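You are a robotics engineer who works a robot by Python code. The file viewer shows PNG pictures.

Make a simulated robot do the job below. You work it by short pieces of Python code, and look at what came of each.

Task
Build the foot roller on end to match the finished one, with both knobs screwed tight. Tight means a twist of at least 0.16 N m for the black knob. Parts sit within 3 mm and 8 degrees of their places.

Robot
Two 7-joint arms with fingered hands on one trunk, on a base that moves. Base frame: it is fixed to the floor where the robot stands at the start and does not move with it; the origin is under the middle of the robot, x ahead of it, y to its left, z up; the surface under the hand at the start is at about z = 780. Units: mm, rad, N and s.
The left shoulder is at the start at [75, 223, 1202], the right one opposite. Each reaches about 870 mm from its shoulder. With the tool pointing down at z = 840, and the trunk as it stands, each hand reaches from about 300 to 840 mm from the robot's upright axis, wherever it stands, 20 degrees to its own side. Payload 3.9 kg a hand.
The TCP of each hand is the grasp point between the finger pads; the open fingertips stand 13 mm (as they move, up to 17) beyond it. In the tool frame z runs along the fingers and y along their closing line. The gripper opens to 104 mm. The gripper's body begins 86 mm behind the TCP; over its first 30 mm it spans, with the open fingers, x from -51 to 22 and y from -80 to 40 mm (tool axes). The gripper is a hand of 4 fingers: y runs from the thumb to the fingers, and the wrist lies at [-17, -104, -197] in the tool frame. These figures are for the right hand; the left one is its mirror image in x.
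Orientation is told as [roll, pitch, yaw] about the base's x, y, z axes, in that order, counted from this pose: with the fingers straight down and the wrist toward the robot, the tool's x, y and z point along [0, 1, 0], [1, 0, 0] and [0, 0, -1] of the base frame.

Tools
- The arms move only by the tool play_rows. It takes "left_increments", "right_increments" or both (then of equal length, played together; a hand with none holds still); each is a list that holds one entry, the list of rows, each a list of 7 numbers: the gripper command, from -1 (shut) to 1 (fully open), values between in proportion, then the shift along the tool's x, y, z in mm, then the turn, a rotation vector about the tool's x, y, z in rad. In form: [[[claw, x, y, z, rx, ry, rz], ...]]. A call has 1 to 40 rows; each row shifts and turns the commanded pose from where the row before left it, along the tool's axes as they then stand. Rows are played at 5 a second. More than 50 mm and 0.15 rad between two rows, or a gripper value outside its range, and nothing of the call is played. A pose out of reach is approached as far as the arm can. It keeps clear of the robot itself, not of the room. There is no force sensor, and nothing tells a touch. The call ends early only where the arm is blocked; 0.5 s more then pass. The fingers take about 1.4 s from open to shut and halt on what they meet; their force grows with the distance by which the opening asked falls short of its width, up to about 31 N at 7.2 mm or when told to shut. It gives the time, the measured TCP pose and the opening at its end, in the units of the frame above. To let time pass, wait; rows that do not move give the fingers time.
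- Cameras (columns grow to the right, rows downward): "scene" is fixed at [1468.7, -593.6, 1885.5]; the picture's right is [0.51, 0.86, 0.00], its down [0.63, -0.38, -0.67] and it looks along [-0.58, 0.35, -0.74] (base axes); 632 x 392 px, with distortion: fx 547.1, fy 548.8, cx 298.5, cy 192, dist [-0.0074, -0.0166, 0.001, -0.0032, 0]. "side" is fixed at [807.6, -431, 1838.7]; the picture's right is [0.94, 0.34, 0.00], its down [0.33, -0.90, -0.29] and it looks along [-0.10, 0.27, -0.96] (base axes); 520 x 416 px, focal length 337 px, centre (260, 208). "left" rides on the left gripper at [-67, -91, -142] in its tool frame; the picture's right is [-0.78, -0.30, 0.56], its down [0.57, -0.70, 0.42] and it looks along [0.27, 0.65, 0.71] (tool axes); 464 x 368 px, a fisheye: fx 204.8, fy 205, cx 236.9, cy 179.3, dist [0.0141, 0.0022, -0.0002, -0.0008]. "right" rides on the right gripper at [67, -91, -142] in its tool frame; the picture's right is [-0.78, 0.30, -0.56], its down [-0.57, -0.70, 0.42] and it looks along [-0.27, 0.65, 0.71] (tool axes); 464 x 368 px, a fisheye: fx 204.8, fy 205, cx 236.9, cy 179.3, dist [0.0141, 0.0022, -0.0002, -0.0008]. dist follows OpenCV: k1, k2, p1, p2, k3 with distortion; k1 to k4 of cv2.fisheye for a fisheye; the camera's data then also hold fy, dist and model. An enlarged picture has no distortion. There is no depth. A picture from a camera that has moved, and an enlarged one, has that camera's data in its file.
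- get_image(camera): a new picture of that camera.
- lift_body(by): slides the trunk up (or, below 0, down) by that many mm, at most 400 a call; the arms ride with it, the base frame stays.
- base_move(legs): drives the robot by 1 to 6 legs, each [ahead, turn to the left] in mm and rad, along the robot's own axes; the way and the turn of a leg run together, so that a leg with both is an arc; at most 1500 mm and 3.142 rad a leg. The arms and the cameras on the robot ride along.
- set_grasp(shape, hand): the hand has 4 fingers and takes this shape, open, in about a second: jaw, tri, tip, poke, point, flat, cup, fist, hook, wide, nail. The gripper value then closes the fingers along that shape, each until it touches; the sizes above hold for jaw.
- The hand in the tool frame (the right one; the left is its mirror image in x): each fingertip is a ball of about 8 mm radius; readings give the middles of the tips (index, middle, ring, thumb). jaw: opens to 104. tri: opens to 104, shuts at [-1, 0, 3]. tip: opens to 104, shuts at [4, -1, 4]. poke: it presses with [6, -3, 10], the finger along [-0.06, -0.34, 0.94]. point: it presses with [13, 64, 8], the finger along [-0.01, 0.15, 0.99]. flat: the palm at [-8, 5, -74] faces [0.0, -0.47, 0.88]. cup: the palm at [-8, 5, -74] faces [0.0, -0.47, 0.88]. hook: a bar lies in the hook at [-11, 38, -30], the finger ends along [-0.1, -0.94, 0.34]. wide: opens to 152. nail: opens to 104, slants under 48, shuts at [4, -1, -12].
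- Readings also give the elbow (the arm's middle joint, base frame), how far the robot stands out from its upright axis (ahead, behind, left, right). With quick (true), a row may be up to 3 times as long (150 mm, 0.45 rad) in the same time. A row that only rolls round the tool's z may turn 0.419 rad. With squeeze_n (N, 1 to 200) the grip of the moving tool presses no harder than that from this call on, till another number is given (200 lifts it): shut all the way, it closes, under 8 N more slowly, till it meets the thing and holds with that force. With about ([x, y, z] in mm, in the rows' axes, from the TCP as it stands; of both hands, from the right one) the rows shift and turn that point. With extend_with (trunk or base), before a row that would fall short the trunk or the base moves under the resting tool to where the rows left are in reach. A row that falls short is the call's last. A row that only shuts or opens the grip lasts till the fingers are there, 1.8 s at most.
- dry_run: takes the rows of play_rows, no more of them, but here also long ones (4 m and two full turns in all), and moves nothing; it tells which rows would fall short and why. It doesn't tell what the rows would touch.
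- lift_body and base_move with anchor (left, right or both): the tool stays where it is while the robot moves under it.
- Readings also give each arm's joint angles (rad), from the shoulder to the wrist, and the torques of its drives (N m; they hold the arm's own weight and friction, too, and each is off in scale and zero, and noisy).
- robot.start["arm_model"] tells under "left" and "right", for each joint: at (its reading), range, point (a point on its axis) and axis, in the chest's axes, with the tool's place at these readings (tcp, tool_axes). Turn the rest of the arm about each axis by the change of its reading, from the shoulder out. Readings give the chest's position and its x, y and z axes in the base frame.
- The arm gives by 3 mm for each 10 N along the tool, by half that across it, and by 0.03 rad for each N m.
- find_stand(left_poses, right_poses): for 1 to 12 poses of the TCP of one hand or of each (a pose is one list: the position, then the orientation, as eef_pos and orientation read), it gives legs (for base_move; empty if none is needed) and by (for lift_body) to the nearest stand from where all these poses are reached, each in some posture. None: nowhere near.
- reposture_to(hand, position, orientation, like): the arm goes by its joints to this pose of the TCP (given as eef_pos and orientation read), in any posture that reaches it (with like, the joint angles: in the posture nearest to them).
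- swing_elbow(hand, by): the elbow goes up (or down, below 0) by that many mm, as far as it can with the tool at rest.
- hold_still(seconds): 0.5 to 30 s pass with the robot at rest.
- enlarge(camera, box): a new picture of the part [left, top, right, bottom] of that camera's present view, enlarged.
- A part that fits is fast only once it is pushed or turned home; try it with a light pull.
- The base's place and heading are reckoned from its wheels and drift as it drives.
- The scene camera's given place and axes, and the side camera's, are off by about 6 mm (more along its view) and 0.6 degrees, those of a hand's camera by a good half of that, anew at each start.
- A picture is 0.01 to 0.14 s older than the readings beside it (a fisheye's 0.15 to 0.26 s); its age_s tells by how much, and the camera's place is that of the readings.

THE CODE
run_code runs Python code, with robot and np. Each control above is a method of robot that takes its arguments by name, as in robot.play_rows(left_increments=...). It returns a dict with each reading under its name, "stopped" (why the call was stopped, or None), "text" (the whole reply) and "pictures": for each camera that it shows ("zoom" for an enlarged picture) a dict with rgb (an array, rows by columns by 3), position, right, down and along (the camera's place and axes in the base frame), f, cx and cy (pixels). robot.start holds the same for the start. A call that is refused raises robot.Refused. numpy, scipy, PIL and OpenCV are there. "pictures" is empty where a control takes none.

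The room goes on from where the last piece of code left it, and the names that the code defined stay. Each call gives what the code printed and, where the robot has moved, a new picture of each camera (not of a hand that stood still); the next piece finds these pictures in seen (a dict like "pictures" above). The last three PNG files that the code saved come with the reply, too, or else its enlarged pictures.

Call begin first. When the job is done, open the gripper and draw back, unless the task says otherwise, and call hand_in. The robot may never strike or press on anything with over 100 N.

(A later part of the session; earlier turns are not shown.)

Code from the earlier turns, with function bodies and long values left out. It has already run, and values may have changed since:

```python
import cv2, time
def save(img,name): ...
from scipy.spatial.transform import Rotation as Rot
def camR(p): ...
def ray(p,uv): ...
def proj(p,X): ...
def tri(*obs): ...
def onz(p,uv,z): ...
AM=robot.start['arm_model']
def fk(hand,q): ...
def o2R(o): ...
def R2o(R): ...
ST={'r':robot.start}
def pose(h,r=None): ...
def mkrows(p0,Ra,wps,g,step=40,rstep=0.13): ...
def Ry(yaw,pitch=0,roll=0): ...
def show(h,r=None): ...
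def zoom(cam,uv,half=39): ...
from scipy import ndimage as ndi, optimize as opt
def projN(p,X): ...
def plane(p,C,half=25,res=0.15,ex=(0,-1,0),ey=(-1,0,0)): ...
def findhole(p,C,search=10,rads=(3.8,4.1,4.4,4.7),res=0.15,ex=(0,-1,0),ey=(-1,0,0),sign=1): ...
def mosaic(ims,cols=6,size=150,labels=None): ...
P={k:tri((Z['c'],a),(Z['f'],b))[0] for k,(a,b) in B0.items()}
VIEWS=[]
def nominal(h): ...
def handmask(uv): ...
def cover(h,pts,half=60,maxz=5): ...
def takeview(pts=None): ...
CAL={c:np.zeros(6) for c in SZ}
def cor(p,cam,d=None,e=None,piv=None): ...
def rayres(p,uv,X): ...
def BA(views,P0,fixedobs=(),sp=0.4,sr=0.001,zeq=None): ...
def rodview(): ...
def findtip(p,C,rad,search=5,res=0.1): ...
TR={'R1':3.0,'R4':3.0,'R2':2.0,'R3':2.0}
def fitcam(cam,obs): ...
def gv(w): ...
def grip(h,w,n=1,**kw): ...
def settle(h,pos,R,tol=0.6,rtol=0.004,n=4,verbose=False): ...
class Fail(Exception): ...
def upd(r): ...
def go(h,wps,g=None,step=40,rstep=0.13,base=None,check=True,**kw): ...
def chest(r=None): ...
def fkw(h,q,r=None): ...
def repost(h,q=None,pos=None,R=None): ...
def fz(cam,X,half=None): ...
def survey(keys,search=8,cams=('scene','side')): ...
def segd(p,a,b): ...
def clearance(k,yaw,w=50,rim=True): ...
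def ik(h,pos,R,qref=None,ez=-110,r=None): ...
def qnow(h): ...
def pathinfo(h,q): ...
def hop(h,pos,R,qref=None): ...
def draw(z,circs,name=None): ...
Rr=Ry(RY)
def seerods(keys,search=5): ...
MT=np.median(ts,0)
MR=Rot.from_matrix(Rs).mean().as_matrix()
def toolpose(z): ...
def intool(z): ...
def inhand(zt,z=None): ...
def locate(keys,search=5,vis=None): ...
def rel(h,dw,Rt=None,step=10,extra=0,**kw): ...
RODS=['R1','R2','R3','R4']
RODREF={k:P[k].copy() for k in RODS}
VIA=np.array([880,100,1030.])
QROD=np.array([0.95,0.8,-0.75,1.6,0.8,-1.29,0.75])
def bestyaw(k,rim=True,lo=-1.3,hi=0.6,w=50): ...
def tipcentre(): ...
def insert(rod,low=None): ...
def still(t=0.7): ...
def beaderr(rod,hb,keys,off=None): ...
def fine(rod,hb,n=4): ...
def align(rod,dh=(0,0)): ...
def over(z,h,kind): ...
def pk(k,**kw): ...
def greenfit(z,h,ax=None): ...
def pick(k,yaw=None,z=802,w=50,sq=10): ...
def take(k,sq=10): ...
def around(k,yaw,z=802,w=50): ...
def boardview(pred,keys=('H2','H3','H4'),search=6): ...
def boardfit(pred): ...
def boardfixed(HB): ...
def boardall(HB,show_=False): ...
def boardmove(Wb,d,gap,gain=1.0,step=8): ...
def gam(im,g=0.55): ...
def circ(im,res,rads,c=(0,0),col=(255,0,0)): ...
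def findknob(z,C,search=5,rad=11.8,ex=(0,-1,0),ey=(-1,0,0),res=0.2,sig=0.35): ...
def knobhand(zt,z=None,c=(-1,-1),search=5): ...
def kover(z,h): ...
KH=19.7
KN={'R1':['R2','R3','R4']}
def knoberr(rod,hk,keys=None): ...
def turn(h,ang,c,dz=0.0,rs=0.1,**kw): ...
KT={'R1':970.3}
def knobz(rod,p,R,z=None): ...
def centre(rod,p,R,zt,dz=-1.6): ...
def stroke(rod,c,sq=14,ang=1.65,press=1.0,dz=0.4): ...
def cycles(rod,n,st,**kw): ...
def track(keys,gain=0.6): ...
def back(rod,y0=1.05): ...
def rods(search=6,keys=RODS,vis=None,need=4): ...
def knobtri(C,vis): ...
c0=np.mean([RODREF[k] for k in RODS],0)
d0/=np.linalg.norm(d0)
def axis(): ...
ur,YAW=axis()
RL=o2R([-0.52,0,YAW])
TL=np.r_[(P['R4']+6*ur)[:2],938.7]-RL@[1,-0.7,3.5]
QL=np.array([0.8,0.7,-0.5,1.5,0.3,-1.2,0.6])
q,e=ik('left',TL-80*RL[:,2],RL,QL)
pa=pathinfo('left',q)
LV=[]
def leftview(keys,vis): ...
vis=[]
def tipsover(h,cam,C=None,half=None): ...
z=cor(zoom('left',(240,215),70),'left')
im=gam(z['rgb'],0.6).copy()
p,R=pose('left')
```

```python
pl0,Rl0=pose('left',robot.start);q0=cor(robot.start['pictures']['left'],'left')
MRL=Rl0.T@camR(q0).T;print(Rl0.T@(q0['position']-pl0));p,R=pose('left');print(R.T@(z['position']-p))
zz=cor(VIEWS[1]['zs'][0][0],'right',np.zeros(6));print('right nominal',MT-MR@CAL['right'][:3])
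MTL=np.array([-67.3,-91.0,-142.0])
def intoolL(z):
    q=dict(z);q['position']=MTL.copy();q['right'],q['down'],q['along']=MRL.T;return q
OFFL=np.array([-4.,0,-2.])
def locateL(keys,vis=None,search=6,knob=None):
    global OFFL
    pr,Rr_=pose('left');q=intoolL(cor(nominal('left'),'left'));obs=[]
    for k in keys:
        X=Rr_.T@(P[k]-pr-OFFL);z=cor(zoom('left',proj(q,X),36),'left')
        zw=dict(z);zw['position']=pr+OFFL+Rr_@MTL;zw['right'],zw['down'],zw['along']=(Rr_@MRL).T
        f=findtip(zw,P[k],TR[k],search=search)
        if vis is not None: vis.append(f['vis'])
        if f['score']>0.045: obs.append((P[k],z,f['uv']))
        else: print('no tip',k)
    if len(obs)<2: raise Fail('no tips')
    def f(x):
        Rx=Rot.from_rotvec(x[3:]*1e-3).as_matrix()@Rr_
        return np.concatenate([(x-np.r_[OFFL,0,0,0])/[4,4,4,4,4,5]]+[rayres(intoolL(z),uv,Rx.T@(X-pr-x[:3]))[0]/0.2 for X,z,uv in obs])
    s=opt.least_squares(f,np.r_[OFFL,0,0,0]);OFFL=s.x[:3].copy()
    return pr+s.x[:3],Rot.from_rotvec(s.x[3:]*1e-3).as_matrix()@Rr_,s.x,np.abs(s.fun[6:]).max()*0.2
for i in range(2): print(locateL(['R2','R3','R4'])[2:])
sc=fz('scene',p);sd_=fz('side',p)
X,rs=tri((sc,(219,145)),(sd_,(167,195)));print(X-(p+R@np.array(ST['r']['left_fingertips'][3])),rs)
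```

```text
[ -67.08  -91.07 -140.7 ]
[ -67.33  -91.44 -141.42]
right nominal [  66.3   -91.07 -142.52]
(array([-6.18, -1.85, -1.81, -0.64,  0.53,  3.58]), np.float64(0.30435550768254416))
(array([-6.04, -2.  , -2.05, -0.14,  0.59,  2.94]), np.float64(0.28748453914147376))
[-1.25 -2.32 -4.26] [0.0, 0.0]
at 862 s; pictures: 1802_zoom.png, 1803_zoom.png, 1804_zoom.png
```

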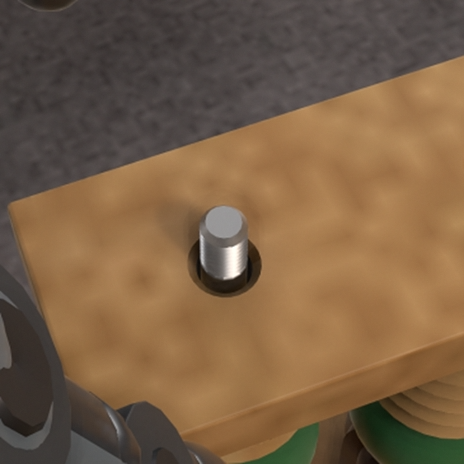

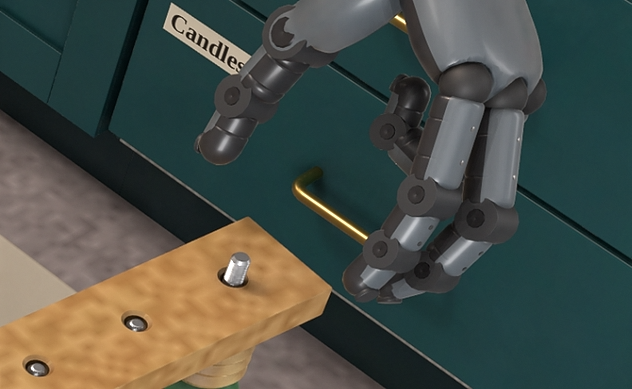

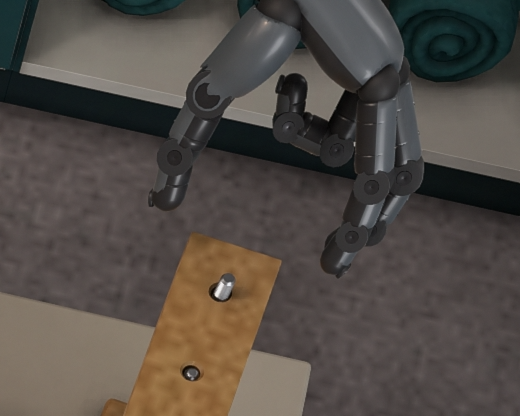

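```python
off=np.array([-4.5,-2,-2.5])
go('left',[(TL-off-12*RL[:,2],RL),(TL-off,RL)],step=7);still(0.9);show('left');print(TL-off-pose('left')[0])
e=TL-off-pose('left')[0]
if np.linalg.norm(e)>1.3: rel('left',0.8*e);still(0.8);print(TL-off-pose('left')[0])
p,R,x,res=locateL(['R2','R3','R4']);print(x,res)
grip('left',62,n=2)
save(np.hstack([tipsover('left','scene'),tipsover('left','side')[:389]]),'m.png');print(ST['r']['left_joint torques'])
```

```text
left t 864.2 pos [895.0, 321.1, 943.5] ori [-0.523, -0.004, -0.037] w 75.9 elbow [461.6, 559.7, 1109.7] q [1.004, 0.497, -0.862, 1.176, 1.07, -0.799, 0.731] chestz 1220.7
[1.05 0.37 1.23]
[-0.05 -1.03  0.63]
[-4.69 -1.85 -1.26  0.7   0.23  0.31] 0.19830362776819754
[19.66, 4.93, 7.1, 4.69, -0.88, 0.85, -0.06]
at 867 s; pictures: scene, left, side, m.png
```

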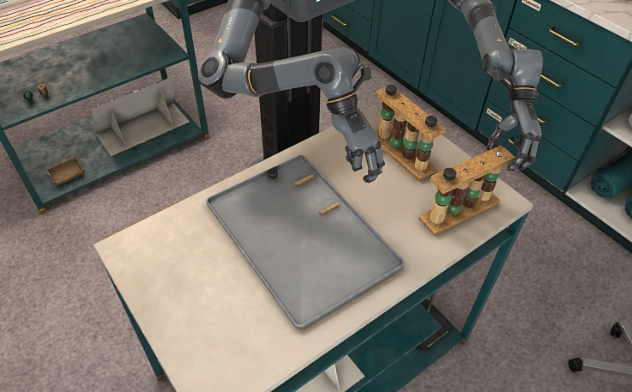

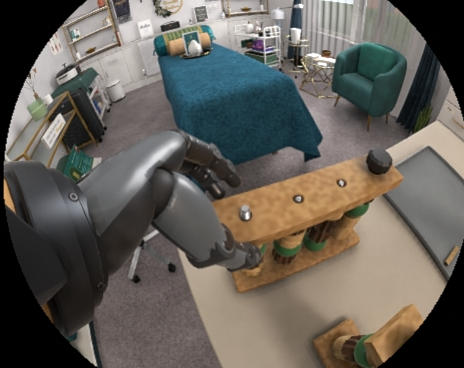

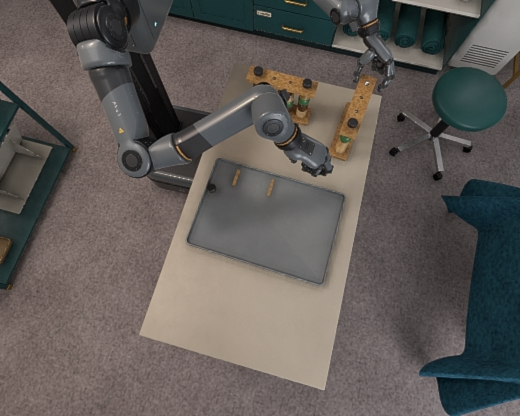

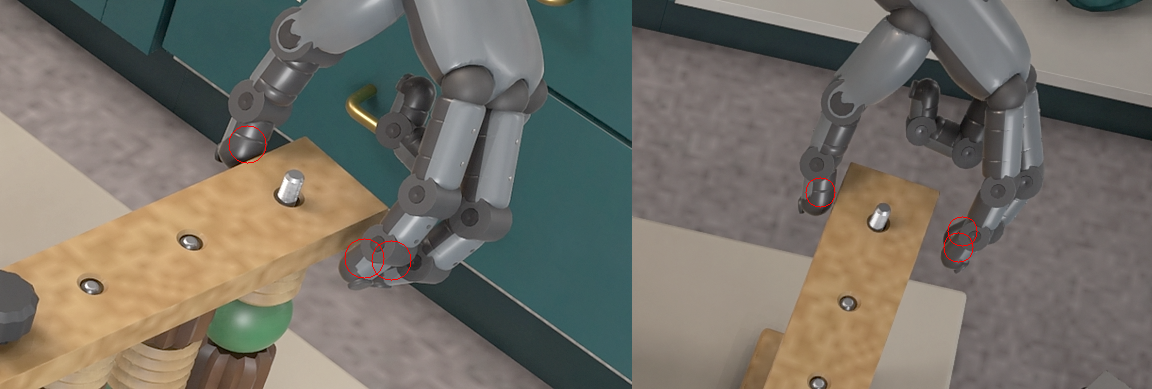

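```python
e=TL+[1.0,0.5,1.0]-pose('left')[0];rel('left',e);still(0.9);print(TL-pose('left')[0])
a=tipsover('left','side')
grip('left',0,squeeze_n=8);still(1.5);print(ST['r']['left_fingertips'],ST['r']['left_gripper_width'])
grip('left',0,squeeze_n=25);still(1.5);print(ST['r']['left_fingertips'],ST['r']['left_gripper_width'],ST['r']['left_joint torques'])
try: rods(keys=['R2','R3','R4'])
except Fail as ex: print(ex)
p,R=pose('left');t=np.array(ST['r']['left_fingertips']);print('grip centre',p+R@((t[0]+t[1])/4+t[3]/2),'board',P['R4']+6*ur)
vis=[];leftview(['R2','R3','R4'],vis)
save(np.hstack([a[:389],tipsover('left','scene')]),'m.png')
```

```text
[-1.15  1.07 -1.27]
[[-9.1, 28.1, 4.7], [10.9, 29.2, 3.8], [29.7, -5.5, -63.7], [-0.4, -32.7, 2.5]] 43.9
[[-9.1, 28.1, 4.7], [11.0, 27.3, 4.1], [30.0, -5.3, -64.4], [-0.4, -32.4, 2.6]] 39.4 [19.47, 4.99, 7.24, 4.59, -0.96, 0.87, -0.06]
rods shift [  7.49 -10.27 -11.5 ] res [0.3 0.7 0.5 0.5 0.5 0.5]
grip centre [890.2  316.98 940.33] board [890.76 318.49 956.07]
R2 [340.3 183.8] [ 5.6 -1.2  0. ] 0.056
R3 [296.59 200.38] [ 6.7 -0.2  0. ] 0.095
R4 [242.49 210.19] [6.8 0.2 0. ] 0.137
at 873 s; pictures: scene, left, side, m.png
```

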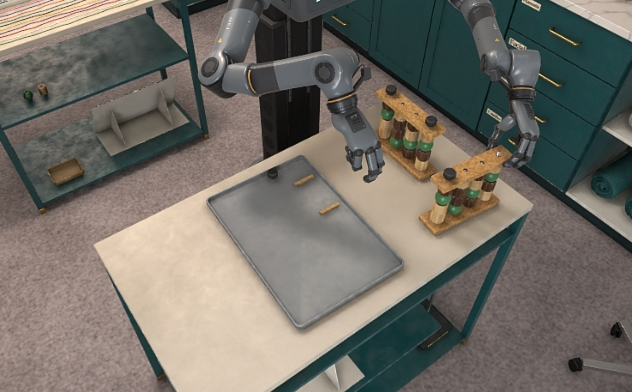

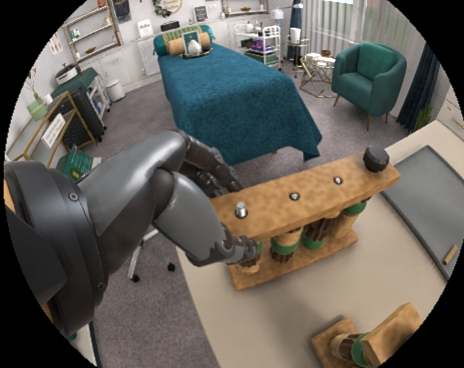

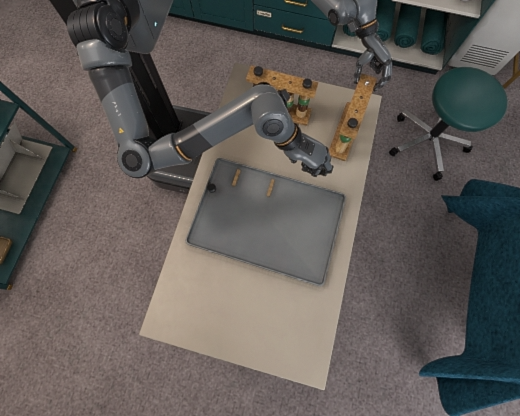

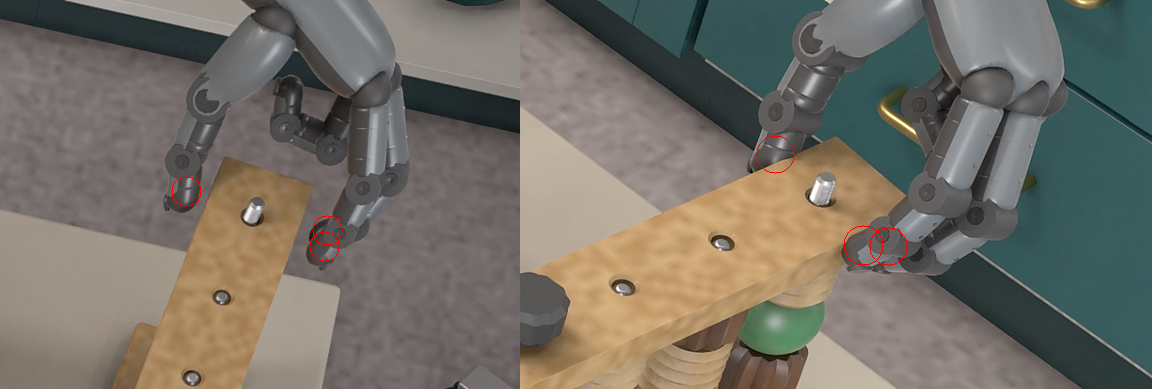

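```python
KT['R1']=966.0
grip('right',46)
hop('right',VIA,Rr,QROD);still(0.5)
Rk=Ry(0.9);T=np.r_[P['R1'][:2],KT['R1']]-Rk@[-1,-2,0]
go('right',[(T+[0,0,50],Rk),(T+[0,0,25],Rk)],step=25);still(0.6)
go('right',[(T+[0,0,18],Rk),(T+[0,0,1],Rk)],step=7);still(0.9)
KN['R1']=['R2','R3']
p,R,x,res=locate(KN['R1']);zt,lat,f,z,h=knobz('R1',p,R);print(zt,lat,x,R.T@(np.r_[P['R1'][:2],966]-p))
def tq(h,n=4):
    out=[]
    for i in range(n): out.append(still(0.5)[h+'_joint torques'])
    return np.mean(out,0),np.std(out,0)
c=centre('R1',p,R,966.0,dz=-0.5);print(c)
BASE=[]
for i in range(6):
    turn('right',0.15,c,0,rs=0.05);m,s=tq('right');BASE.append((R2o(pose('right')[1])[2],m));print(round(BASE[-1][0],3),m,s)
save(kover(z,h),'m.png')
```

```text
965.7979585293041 0.12072116159747127 [-1.54  0.77 -0.66 -0.46  0.02 -0.74] [-0.76 -2.16  0.58]
[-1.44 -2.49 -1.02]
0.755 [17.35  4.31  8.05  3.5  -0.96  0.73  0.3 ] [0.15 0.19 0.07 0.06 0.02 0.01 0.01]
0.605 [17.14  4.13  8.36  3.5  -1.06  0.74  0.28] [0.1  0.13 0.05 0.1  0.02 0.01 0.01]
0.455 [17.04  3.93  8.27  3.65 -1.18  0.7   0.28] [0.13 0.12 0.07 0.15 0.01 0.01 0.03]
0.303 [16.79  3.78  8.07  3.54 -1.28  0.68  0.29] [0.08 0.19 0.12 0.1  0.02 0.01 0.02]
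0.154 [16.81  3.51  8.01  3.69 -1.35  0.62  0.29] [0.16 0.08 0.14 0.13 0.01 0.02 0.02]
0.005 [16.8   3.37  7.81  3.85 -1.45  0.53  0.29] [0.12 0.2  0.03 0.17 0.02 0.03 0.01]
at 901 s; pictures: scene, right, side, m.png
```

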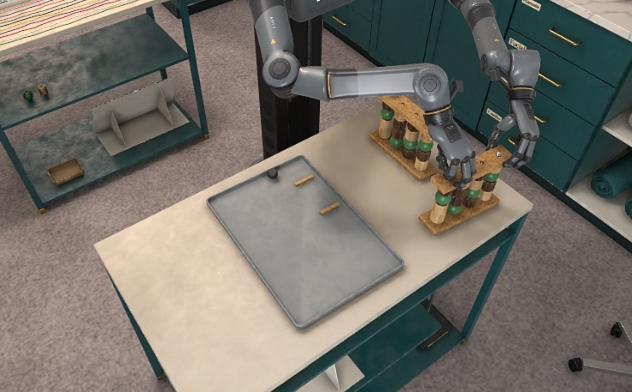

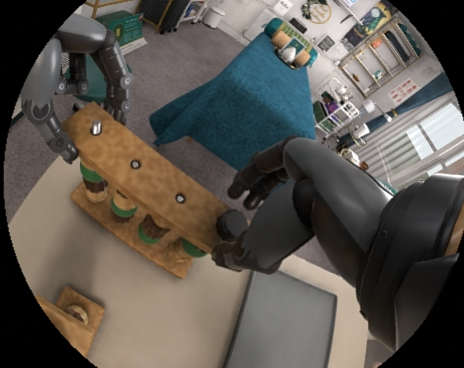

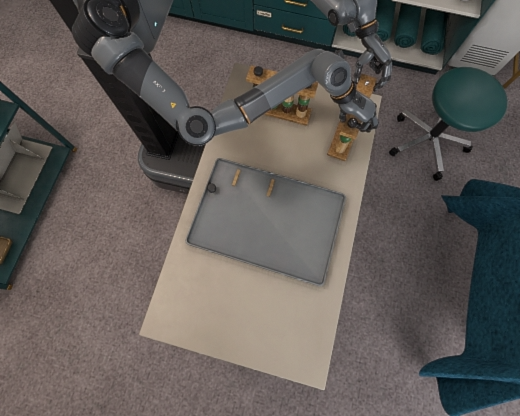

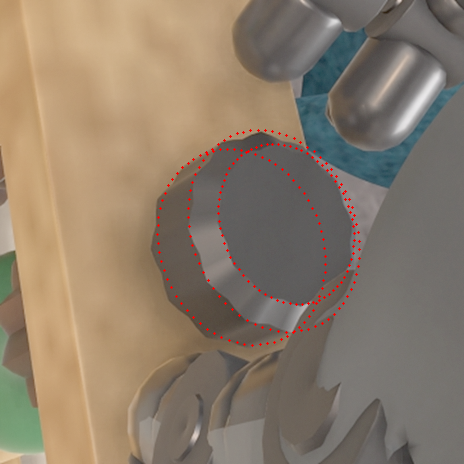

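```python
def jac(h,q,X):
    m=AM[h];c,A=chest();R=np.eye(3);t=np.zeros(3);J=[]
    for i in range(7):
        p=np.array(m['point'][i]);a=np.array(m['axis'][i]);a=a/np.linalg.norm(a)
        pw=c+A@(R@p+t);aw=A@R@a;J.append(np.r_[np.cross(aw,(X-pw)/1000),aw])
        Ri=Rot.from_rotvec(a*(q[i]-m['at'][i])).as_matrix();t=R@(p-Ri@p)+t;R=R@Ri
    return np.array(J)
def wrench(h,dt,c):
    q=qnow(h);p,R,_=fkw(h,q);J=jac(h,q,p+R@[c[0],c[1],3])
    sg=np.array([.35,.35,.25,.25,.04,.04,.02]);pr=np.array([10,10,10,.3,.3,1.0])
    A=np.vstack([J/sg[:,None],np.diag(1/pr)]);w=np.linalg.lstsq(A,np.r_[dt/sg,np.zeros(6)],rcond=None)[0]
    return w,np.sqrt(np.diag(np.linalg.inv(A.T@A)))
def basef(B,y):
    ys=np.array([b[0] for b in B]);T=np.array([b[1] for b in B])
    return np.array([np.polyval(np.polyfit(ys,T[:,j],2 if j in(4,5) else 1),y) for j in range(7)])
p,R=pose('right');Rk=Ry(0.9);T=np.r_[P['R1'][:2],KT['R1']]-Rk@[-1,-2,-1]
go('right',[(T,Rk)]);still(0.9)
p,R,x,res=locate(KN['R1']);c=centre('R1',p,R,966.0,dz=-1.6);print(c)
grip('right',0,squeeze_n=200);still(1.5)
ims=[];ims2=[]
def snap():
    z=cor(zoom('right',(228,222),36),'right');ims.append(gam(z['rgb'][90:380,120:410]))
    y=R2o(pose('right')[1])[2];m,s=tq('right');w,sd=wrench('right',m-basef(BASE,y),c)
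    print('yaw %.3f'%y,'dtau',m-basef(BASE,y),'F',w[:3].round(1),'twist cw %.2f +- %.2f'%(-w[5],sd[5]),'tips',np.array(ST['r']['right_fingertips'])[[0,1,3],:2].tolist());return -w[5]
snap()
for i in range(3):
    turn('right',0.12,c,0,rs=0.04);tw=snap()
    if tw>0.45: break
save(mosaic(ims,4,280),'m.png')
```

```text
[-1.27 -2.31 -1.69]
yaw 0.894 dtau [-0.71  0.94 -0.58 -0.62 -0.21 -0.33 -0.08] F [-0.2 -1.3 -0.9] twist cw -0.02 +- 0.10 tips [[8.2, 16.0], [-11.2, 15.4], [0.5, -22.2]]
yaw 0.780 dtau [ 1.55  0.3   1.03 -0.06 -0.23  0.35  0.18] F [1.7 0.3 1.9] twist cw 0.18 +- 0.09 tips [[8.3, 15.4], [-11.5, 16.1], [-1.9, -21.9]]
yaw 0.673 dtau [ 2.08  2.35  2.35 -0.91 -1.01  0.43  0.35] F [ 3.2 -2.   3.4] twist cw 0.52 +- 0.08 tips [[8.3, 15.4], [-11.5, 16.1], [-0.7, -22.0]]
at 916 s; pictures: scene, right, side, m.png
```

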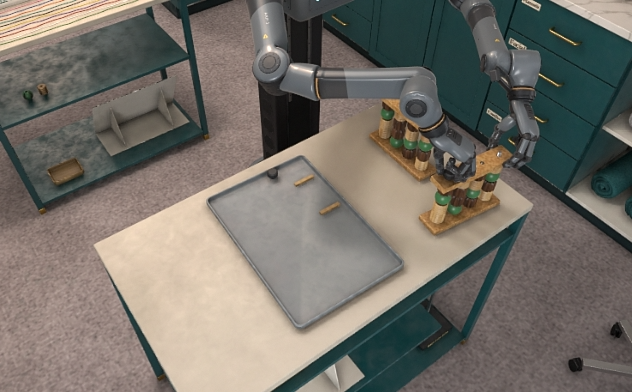

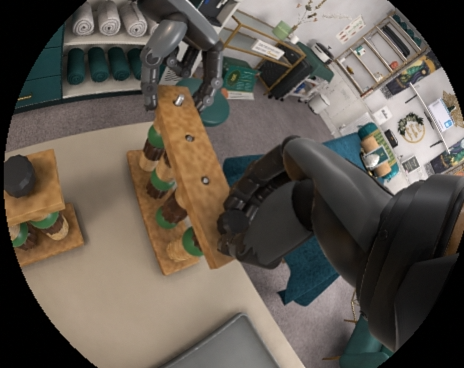

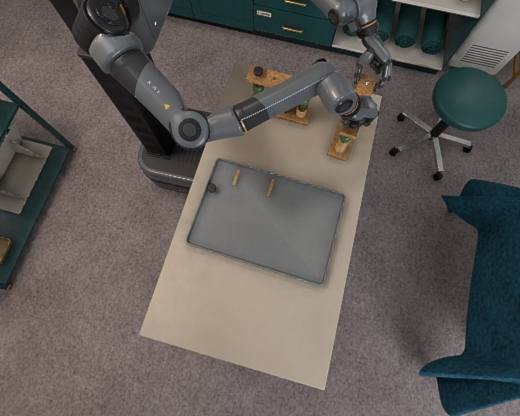

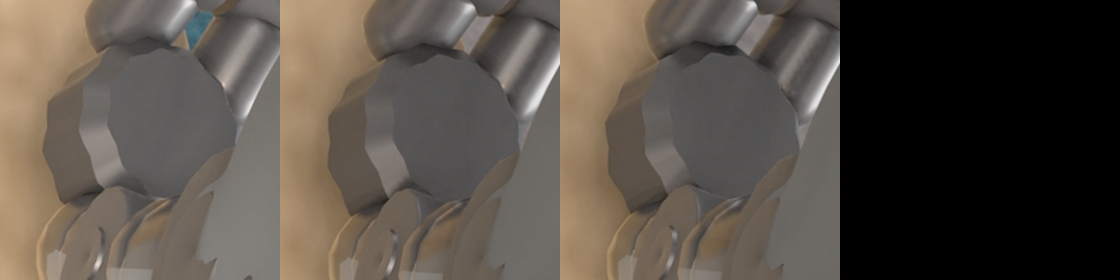

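```python
grip('right',30,n=2);grip('right',48,n=2);still(0.5)
p,R=pose('right');go('right',[(p+[0,0,50],R)],step=14);go('right',[(VIA,Rr)])
grip('left',76,n=2);still(0.5);p,R=pose('left');go('left',[(p-90*R[:,2],R)],step=18);still(0.6)
vis=[];leftview(['R2','R3','R4'],vis)
hop('left',[830,540,1060],o2R([-0.3,0,0]),QL)
hop('right',[700,-100,1000],Ry(-0.5));still(0.8)
rods(keys=['R2','R3','R4']);vis=[];print(knobtri(np.r_[P['R1'][:2],966],vis))
c=fz('scene',P['K1']);d_=fz('side',P['K1']);save(np.hstack([gam(c['rgb'],0.7),gam(d_['rgb'][:389],0.7)]),'m.png')
```

```text
R2 [348.13 209.55] [ 6.6 -2.3  0. ] 0.014
R3 [317.47 223.2 ] [ 6.6 -2.3  0. ] 0.021
R4 [282.42 232.79] [ 6.6 -2.1  0. ] 0.014
rods shift [  8.71 -10.95 -11.06] res [0.2 0.5 0.5 0.6 0.1]
(array([886.86, 155.52, 965.99]), [0.2, 0.2])
at 930 s; pictures: scene, right, left, side, m.png
```

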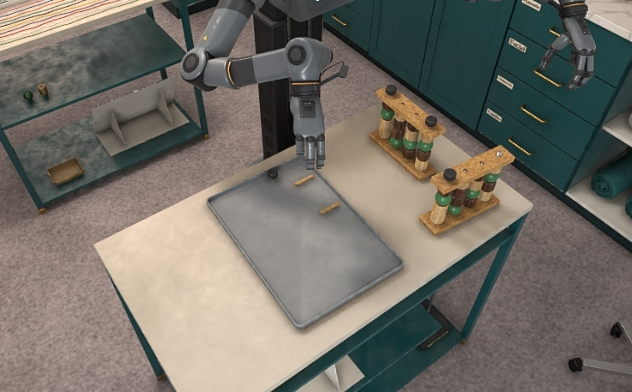

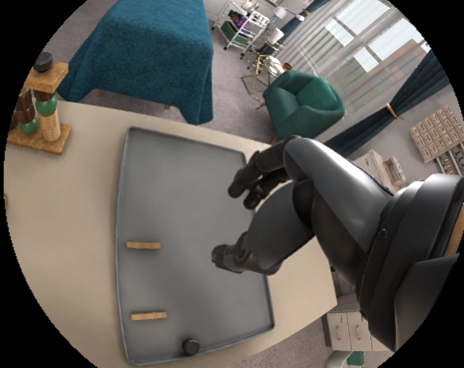

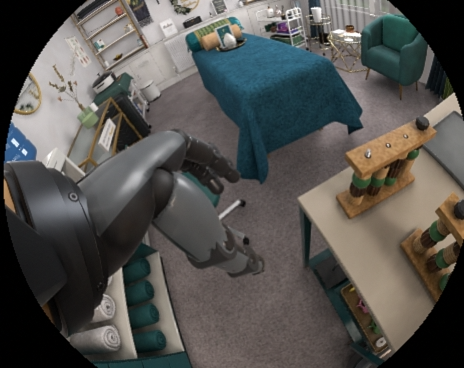

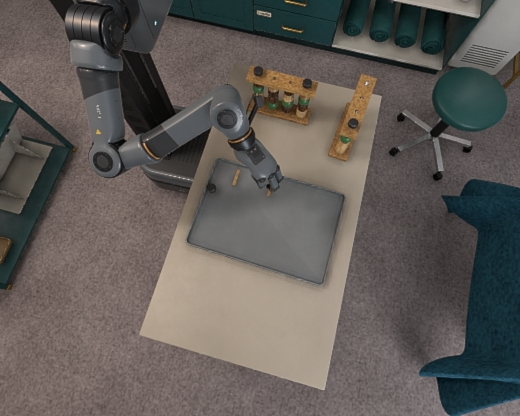

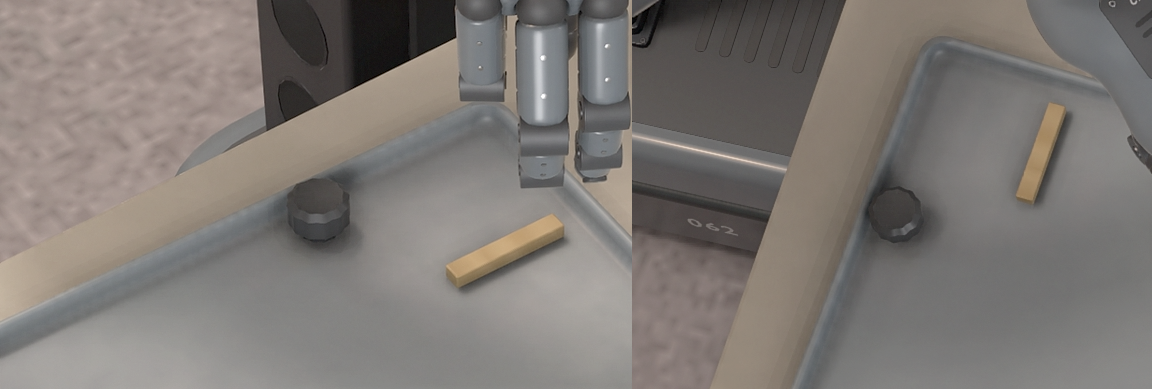

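```python
vis=[];X,rs=knobtri(P['K1'],vis);print(X,rs);P['K1']=np.r_[X[:2],800.9]
grip('right',43)
R=Ry(-1.35);T=P['K1']-R@[-2.5,-1.5,0];T[2]=799.0
q,e=ik('right',T+[0,0,60],R);print(q,e,pathinfo('right',q)[::2])
hop('right',T+[0,0,60],R);still(0.6);show('right')
go('right',[(T+[0,0,28],R)],step=12);still(0.7);show('right')
go('right',[(T+[0,0,22],R),(T+[0,0,7],R)],step=6);still(0.8);show('right');print(ST['r']['right_joint torques'])
h,f,z=knobhand(pose('right')[0][2]-P['K1'][2],c=(-2.5,-1.5));print(h,f['score'],pose('right')[1].T@(P['K1']-pose('right')[0]))
save(np.hstack([kover(z,h)[:389],tipsover('right','side')[:389]]),'m.png')
```

```text
[ 528.   -123.1   801.06] [0.1, 0.1]
[-0.42  0.88 -0.3   2.38  0.04 -1.89  2.01] 0.0010764220012012722 [[ 700.77  -99.95 1000.81]
 [ 671.6  -104.73  963.18]
 [ 639.62 -109.64  929.87]
 [ 605.2  -114.59  901.21]
 [ 568.78 -119.43  877.51]
 [ 530.8  -124.04  859.01]]
right t 933.1 pos [530.3, -124.9, 860.4] ori [-0.001, -0.001, -1.347] w 44.0 elbow [188.1, -198.2, 1033.6] q [-0.421, 0.831, -0.279, 2.377, 0.003, -1.897, 1.953] chestz 1221.4
right t 934.9 pos [529.9, -124.3, 826.4] ori [-0.002, -0.002, -1.348] w 44.0 elbow [186.3, -192.9, 1028.1] q [-0.426, 0.812, -0.337, 2.299, -0.044, -1.82, 1.984] chestz 1221.4
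right t 936.7 pos [531.4, -123.0, 806.9] ori [0.006, 0.004, -1.356] w 44.0 elbow [186.8, -193.7, 1025.3] q [-0.419, 0.805, -0.368, 2.244, -0.054, -1.773, 2.018] chestz 1223.0
[2.78, 4.19, 4.8, 5.29, -1.57, -0.17, 0.32]
[-3.7 -1.9  6. ] 0.001883782936654435 [-3.38 -0.6   5.98]
at 937 s; pictures: scene, right, side, m.png
```

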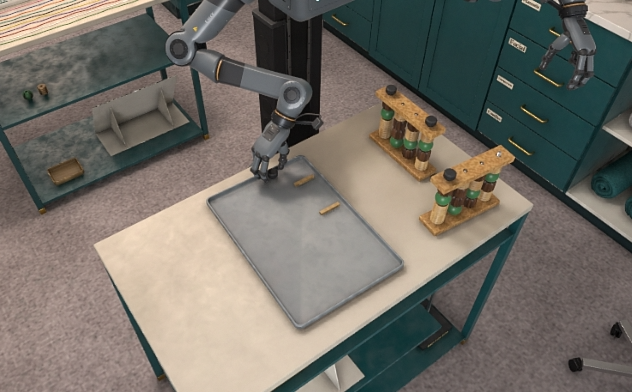

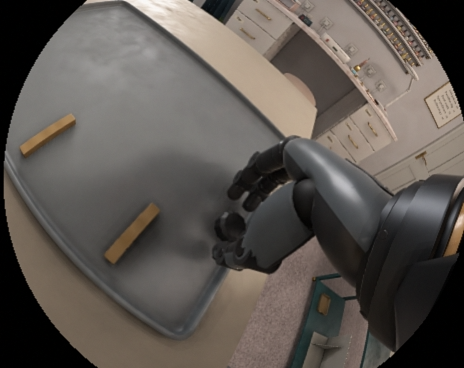

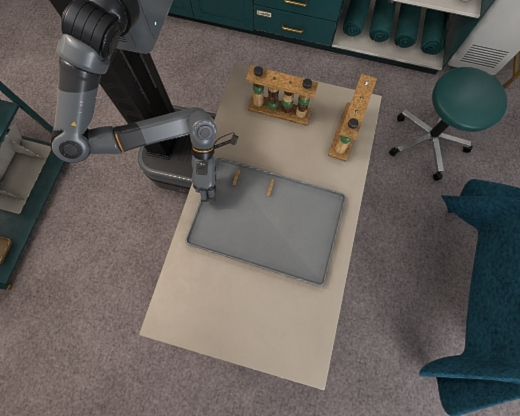

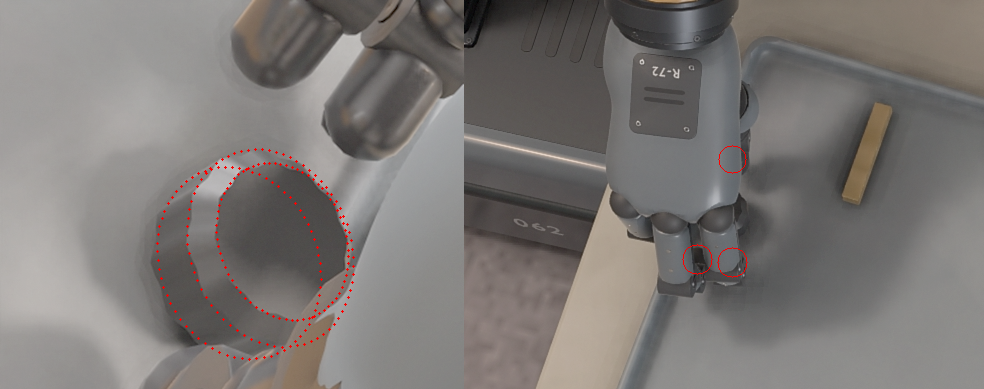

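```python
for dz in(-4,-3.5):
    rel('right',[-0.3,0,dz],step=2);still(0.7);print(pose('right')[0],ST['r']['right_joint torques'])
if pose('right')[0][2]>800.2: rel('right',[0,0,799.2-pose('right')[0][2]]);still(0.7);print(pose('right')[0],ST['r']['right_joint torques'])
grip('right',0,squeeze_n=14);still(1.5)
zz=cor(zoom('right',(228,222),36),'right');ZT=(pose('right')[0][2]+toolpose(zz)[0][2])/2-P['K1'][2]
h0,f,_=knobhand(ZT,zz,c=(-1.5,-2));print(h0,f['score'],ST['r']['right_gripper_width'],ST['r']['right_fingertips'],tipcentre())
p,R=pose('right');go('right',[(p+[2,0,6],R),(p+[4,0,14],R),(p+[4,0,60],R)],step=16);still(0.8);show('right')
h1,f,z=knobhand(ZT,c=(-1.5,-2));print(h1,f['score'],ST['r']['right_fingertips'],tipcentre())
save(np.hstack([kover(zz,h0),kover(z,h1)]),'m.png')
```

```text
[ 532.2 -123.   802.7] [2.7, 4.29, 4.8, 5.16, -1.56, -0.17, 0.26]
[ 531.2 -122.8  799.2] [2.3, 4.32, 5.13, 5.52, -1.58, -0.19, 0.3]
[-4.1  -1.2  -2.25] -0.060657684453501504 23.2 [[8.3, 15.6, 3.7], [-10.5, 17.8, 3.0], [-29.9, -5.2, -63.8], [-0.3, -22.1, 2.4]] [-3.24 -1.6 ]
right t 945.3 pos [535.3, -124.1, 858.4] ori [0.006, 0.004, -1.356] w 23.2 elbow [193.2, -196.1, 1029.7] q [-0.405, 0.82, -0.281, 2.361, 0.005, -1.897, 1.955] chestz 1223.3
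[-4.1  -1.2  -2.25] -0.05229991319292723 [[8.3, 15.6, 3.7], [-10.5, 17.8, 3.0], [-30.2, -5.0, -64.3], [-0.3, -22.1, 2.4]] [-3.24 -1.6 ]
at 945 s; pictures: scene, right, side, m.png
```

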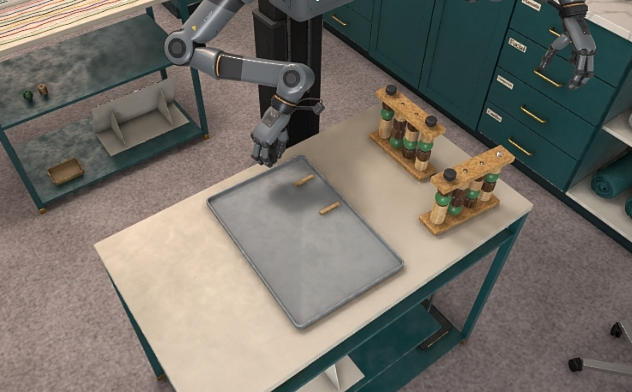

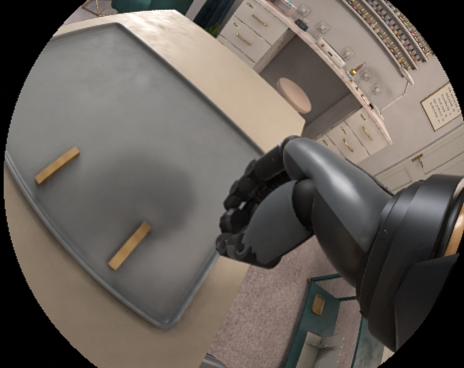

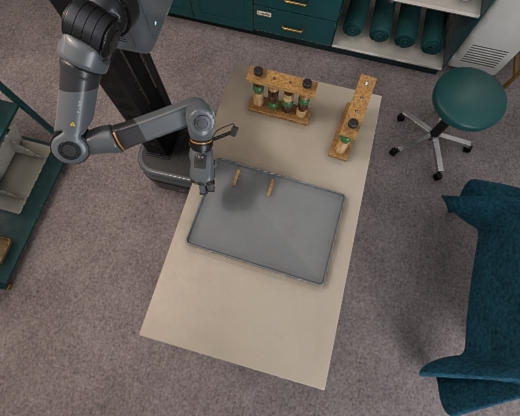

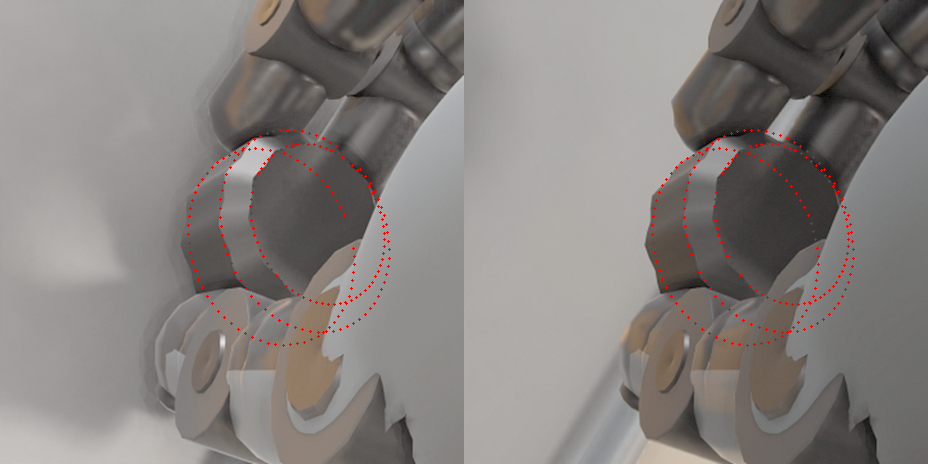

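```python
hop('right',[700,-120,960],Ry(-0.5));still(0.6)
rods(keys=['R2','R3','R4'])
hop('right',VIA,Rr,QROD);still(0.5)
Rk=Ry(0.75);hk=np.array([-3.9,-1.3,ZT])
T=P['R4']+[0,0,ZT+KH+37]-Rk@[hk[0],hk[1],0]
go('right',[([T[0],T[1],1030],Rk),(T,Rk)],step=25);still(1.0);show('right')
p,R=pose('right')
print(robot.dry_run(right_increments=[mkrows(p,R,[(p+[0,0,-43],R),(p+[0,0,-44],Ry(-0.35))],-1)])['text'][:200])
vis=[];p,R,x,res=locate(['R4','R3'],vis=vis);print(x,res)
h1,f,z=knobhand(ZT,c=(-3,-1.5));print(h1,tipcentre())
e=P['R4']-(p+R@[hk[0],hk[1],ZT+KH]);print('err',e);OFF4=x[:3].copy()
save(np.hstack([mosaic(vis,1,232),kover(z,h1)]),'m.png')
```

```text
rods shift [  8.69 -11.   -11.02] res [0.2 0.5 0.6 0.5 0.1]
right t 953.7 pos [886.6, 313.0, 1009.7] ori [0.004, 0.0, 0.749] w 22.9 elbow [549.5, 17.8, 1141.6] q [1.168, 0.384, -0.784, 1.14, 0.956, -1.147, 0.171] chestz 1219.7
every row is in reach
right fingertips at the last pose, as now bent (base frame): [[906.0, 318.0, 962.0], [901.0, 299.0, 962.0], [874.0, 289.0, 1029.0], [868.0, 323.0, 963.0]]
[-0.53  0.79  0.1   0.07  0.05 -0.74] 0.13226622474067184
[-4.2  -1.7  -2.25] [-2.74 -1.22]
err [  3.52   1.38 -35.97]
at 954 s; pictures: scene, right, side, m.png
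```

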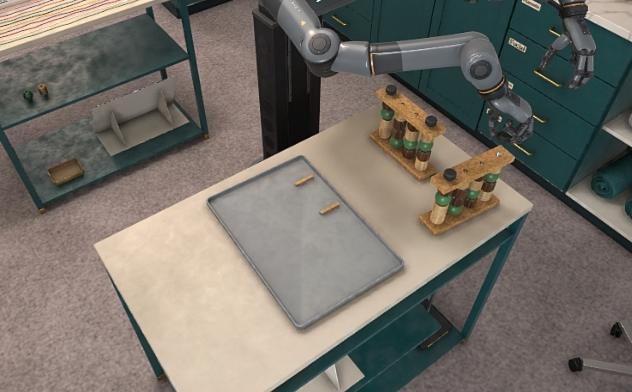

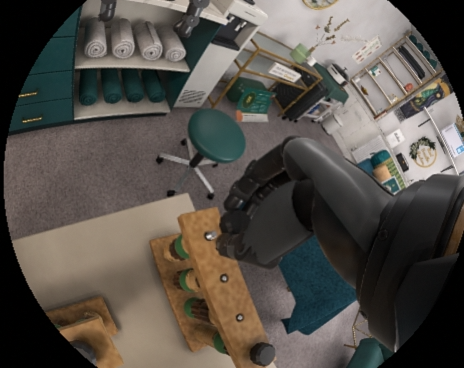

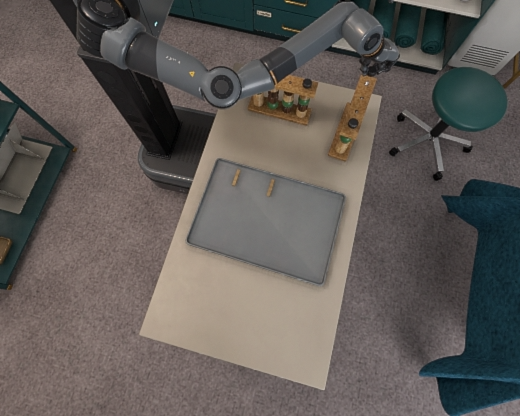

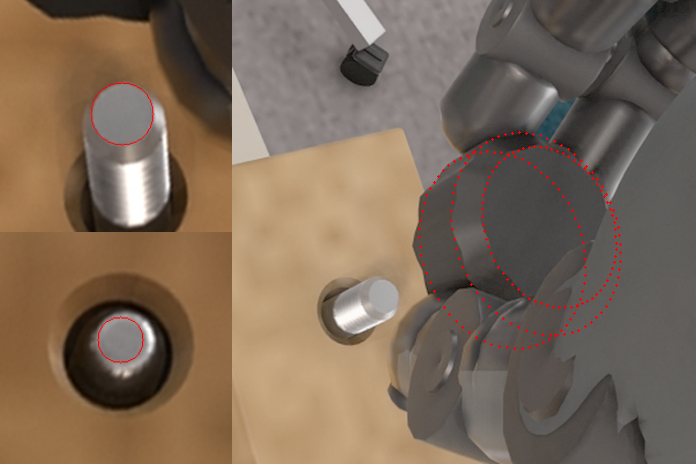

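```python
KN['R4']=['R3','R2'];hk=np.array([-3.9,-1.5,ZT])
rel('right',[e[0],e[1],e[2]+7],Rk,step=10)
for i in range(4):
    e=knoberr('R4',hk)
    if np.hypot(e[0],e[1])<0.7: break
    rel('right',[0.8*e[0],0.8*e[1],max(-1.5,e[2]+3)])
rel('right',[0.5*e[0],0.5*e[1],e[2]+1.5],step=1.5);e=knoberr('R4',hk);t0=tq('right',2)[0];print(t0)
assert np.hypot(e[0],e[1])<1.3
ims=[]
for i in range(6):
    rel('right',[0,0,-2],step=1);e=knoberr('R4',hk);h1,f,z=knobhand(ZT,c=(-3,-1.5));m=tq('right',2)[0];w,_=wrench('right',m-t0,hk);print('   ',h1,w[:3]);ims.append(kover(z,hk))
    if np.linalg.norm(h1-hk)>1.5 or w[2]<-2.2: break
save(np.hstack([cv2.resize(a,(260,260),interpolation=cv2.INTER_AREA) for a in ims]),'m.png')
```

```text
knoberr [-2.29 -0.65 -6.9 ] loc [-0.87  0.87 -0.06] res 0.02 ori [ -5.47  -0.04 758.09]
knoberr [ 0.91 -0.29 -5.08] loc [-1.04  0.78  0.04] res 0.08 ori [ -5.93   0.22 757.84]
knoberr [ 0.63 -0.56 -3.68] loc [-1.51 -0.17  0.1 ] res 0.08 ori [ -4.84  -0.85 759.42]
knoberr [-1.14  0.1  -3.47] loc [-0.37 -0.44  0.16] res 0.09 ori [ -5.34  -0.1  758.01]
knoberr [ 0.99  0.13 -1.79] loc [-1.48  0.76 -0.07] res 0.03 ori [ -4.94   0.5  758.57]
[18.87  2.53  6.97  3.5  -1.06  0.72  0.29]
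knoberr [ 0.46 -0.04  0.93] loc [-0.71  0.59  0.09] res 0.08 ori [ -3.46  -0.65 759.76]
    [-4.   -1.7  -2.25] [-0.33  0.19  0.21]
knoberr [0.22 0.13 3.28] loc [-0.09  0.44  0.07] res 0.06 ori [ -4.58  -0.13 758.05]
    [-4.6  -1.9  -2.25] [-0.59 -0.05  0.02]
knoberr [0.34 0.2  4.97] loc [-1.06  0.55  0.09] res 0.06 ori [ -4.09  -0.57 757.73]
    [-4.4  -1.5  -2.25] [ 0.32  0.08 -0.9 ]
knoberr [ 0.54 -0.04  5.11] loc [-1.09  0.55  0.15] res 0.08 ori [ -4.4   -1.37 757.53]
    [-4.6  -1.5  -2.25] [-0.31  1.26 -2.83]
at 973 s; pictures: scene, right, side, m.png
```

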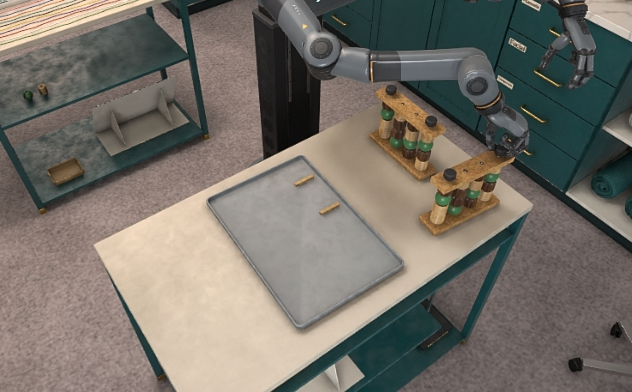

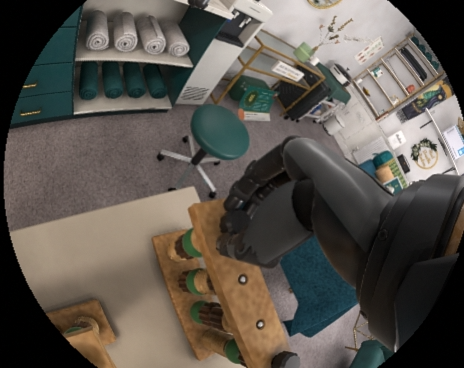

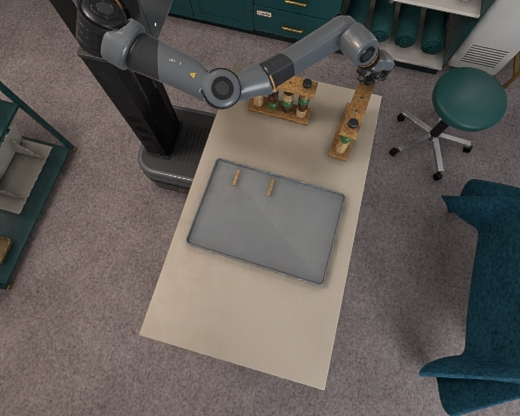

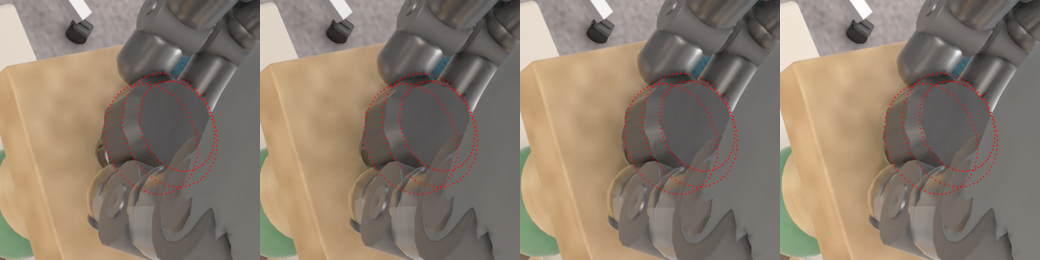

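```python
turn('right',1.1,hk,0.25,rs=0.08);still(0.6);show('right')
KT['R4']=970.6;LOG=[]
def stroke4(c,sq=14,ang=1.15,press=0.7,dz=0.25):
    grip('right',0,squeeze_n=sq);still(1.0)
    z0=cor(zoom('right',(228,222),36),'right')
    if press: rel('right',[0,0,-press])
    turn('right',ang,c,dz,rs=0.09);still(0.5)
    z1=cor(zoom('right',(228,222),36),'right');t=np.array(ST['r']['right_fingertips']);print('  after: tips centre',tipcentre(),'tau7',ST['r']['right_joint torques'][6])
    if abs(t[0,1]-t[1,1])>5.5: raise Fail('rolled')
    return z0,z1
def cycles4(n,st,stop=966.95,**kw):
    ims=[];p,R,zt,lat,z,h=st
    for i in range(n):
        if lat<1.0: KT['R4']=zt
        if np.mean([LOG[-1],LOG[-2]-0.23] if len(LOG)>1 else [999])<stop: break
        c=centre('R4',p,R,KT['R4']);z0,z1=stroke4(c,**kw)
        ims+=[gam(z0['rgb'][90:380,120:410]),gam(z1['rgb'][90:380,120:410])]
        p,R,zt,lat,z,h=back('R4',0.8);LOG.append(zt)
        save(mosaic(ims,8,140),'m.png')
    return p,R,zt,lat,z,h
st=back('R4',0.8);LOG.append(st[2])
st=cycles4(5,st);print(np.round(LOG,2))
```

```text
right t 976.8 pos [893.1, 314.3, 967.5] ori [-0.007, -0.007, -0.339] w 21.6 elbow [530.3, 101.5, 1131.1] q [1.206, 0.099, -0.888, 0.845, 0.353, -1.433, 1.323] chestz 1222.9
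  track [ 1.36 -0.38 -0.94] R1 [886.68 155.65] yaw -0.0379
knob top 969.38 lat 0.27 sc 0.014 loc [-0.64  0.31  0.23] in hand [-2.51 -1.83  1.53]
  after: tips centre [-0.66 -3.37] tau7 0.31
  track [0.27 0.33 0.05] R1 [886.87 155.85] yaw -0.0377
knob top 969.89 lat 0.19 sc 0.012 loc [-0.13 -0.12  0.15] in hand [-0.69 -3.18 -0.96]
  after: tips centre [-1.42 -3.14] tau7 0.35
  track [ 0.39 -0.76 -0.06] R1 [887.07 155.39] yaw -0.0380
knob top 969.49 lat 0.24 sc 0.021 loc [-0.24  0.36  0.15] in hand [-1.41 -1.86  0.18]
  after: tips centre [-0.63 -2.54] tau7 0.24
  track [0.07 0.61 0.09] R1 [887.15 155.76] yaw -0.0375
knob top 969.49 lat 0.00 sc 0.006 loc [ 0.03 -0.2   0.13] in hand [-1.11 -4.41  1.77]
  after: tips centre [-1.66 -3.27] tau7 0.33
  track [-0.31 -0.54  0.21] R1 [887.07 155.43] yaw -0.0363
knob top 969.28 lat 0.12 sc 0.016 loc [0.06 0.22 0.27] in hand [-1.27 -1.59 -0.62]
  after: tips centre [-1.01 -1.78] tau7 0.28
  track [ 1.37 -0.26 -1.43] R1 [887.22 155.3 ] yaw -0.0448
knob top 968.62 lat 0.35 sc 0.005 loc [-0.11 -0.2  -0.02] in hand [-2.37 -1.96  0.19]
[969.38 969.89 969.49 969.49 969.28 968.62]
at 1046 s; pictures: scene, right, side, m.png
```

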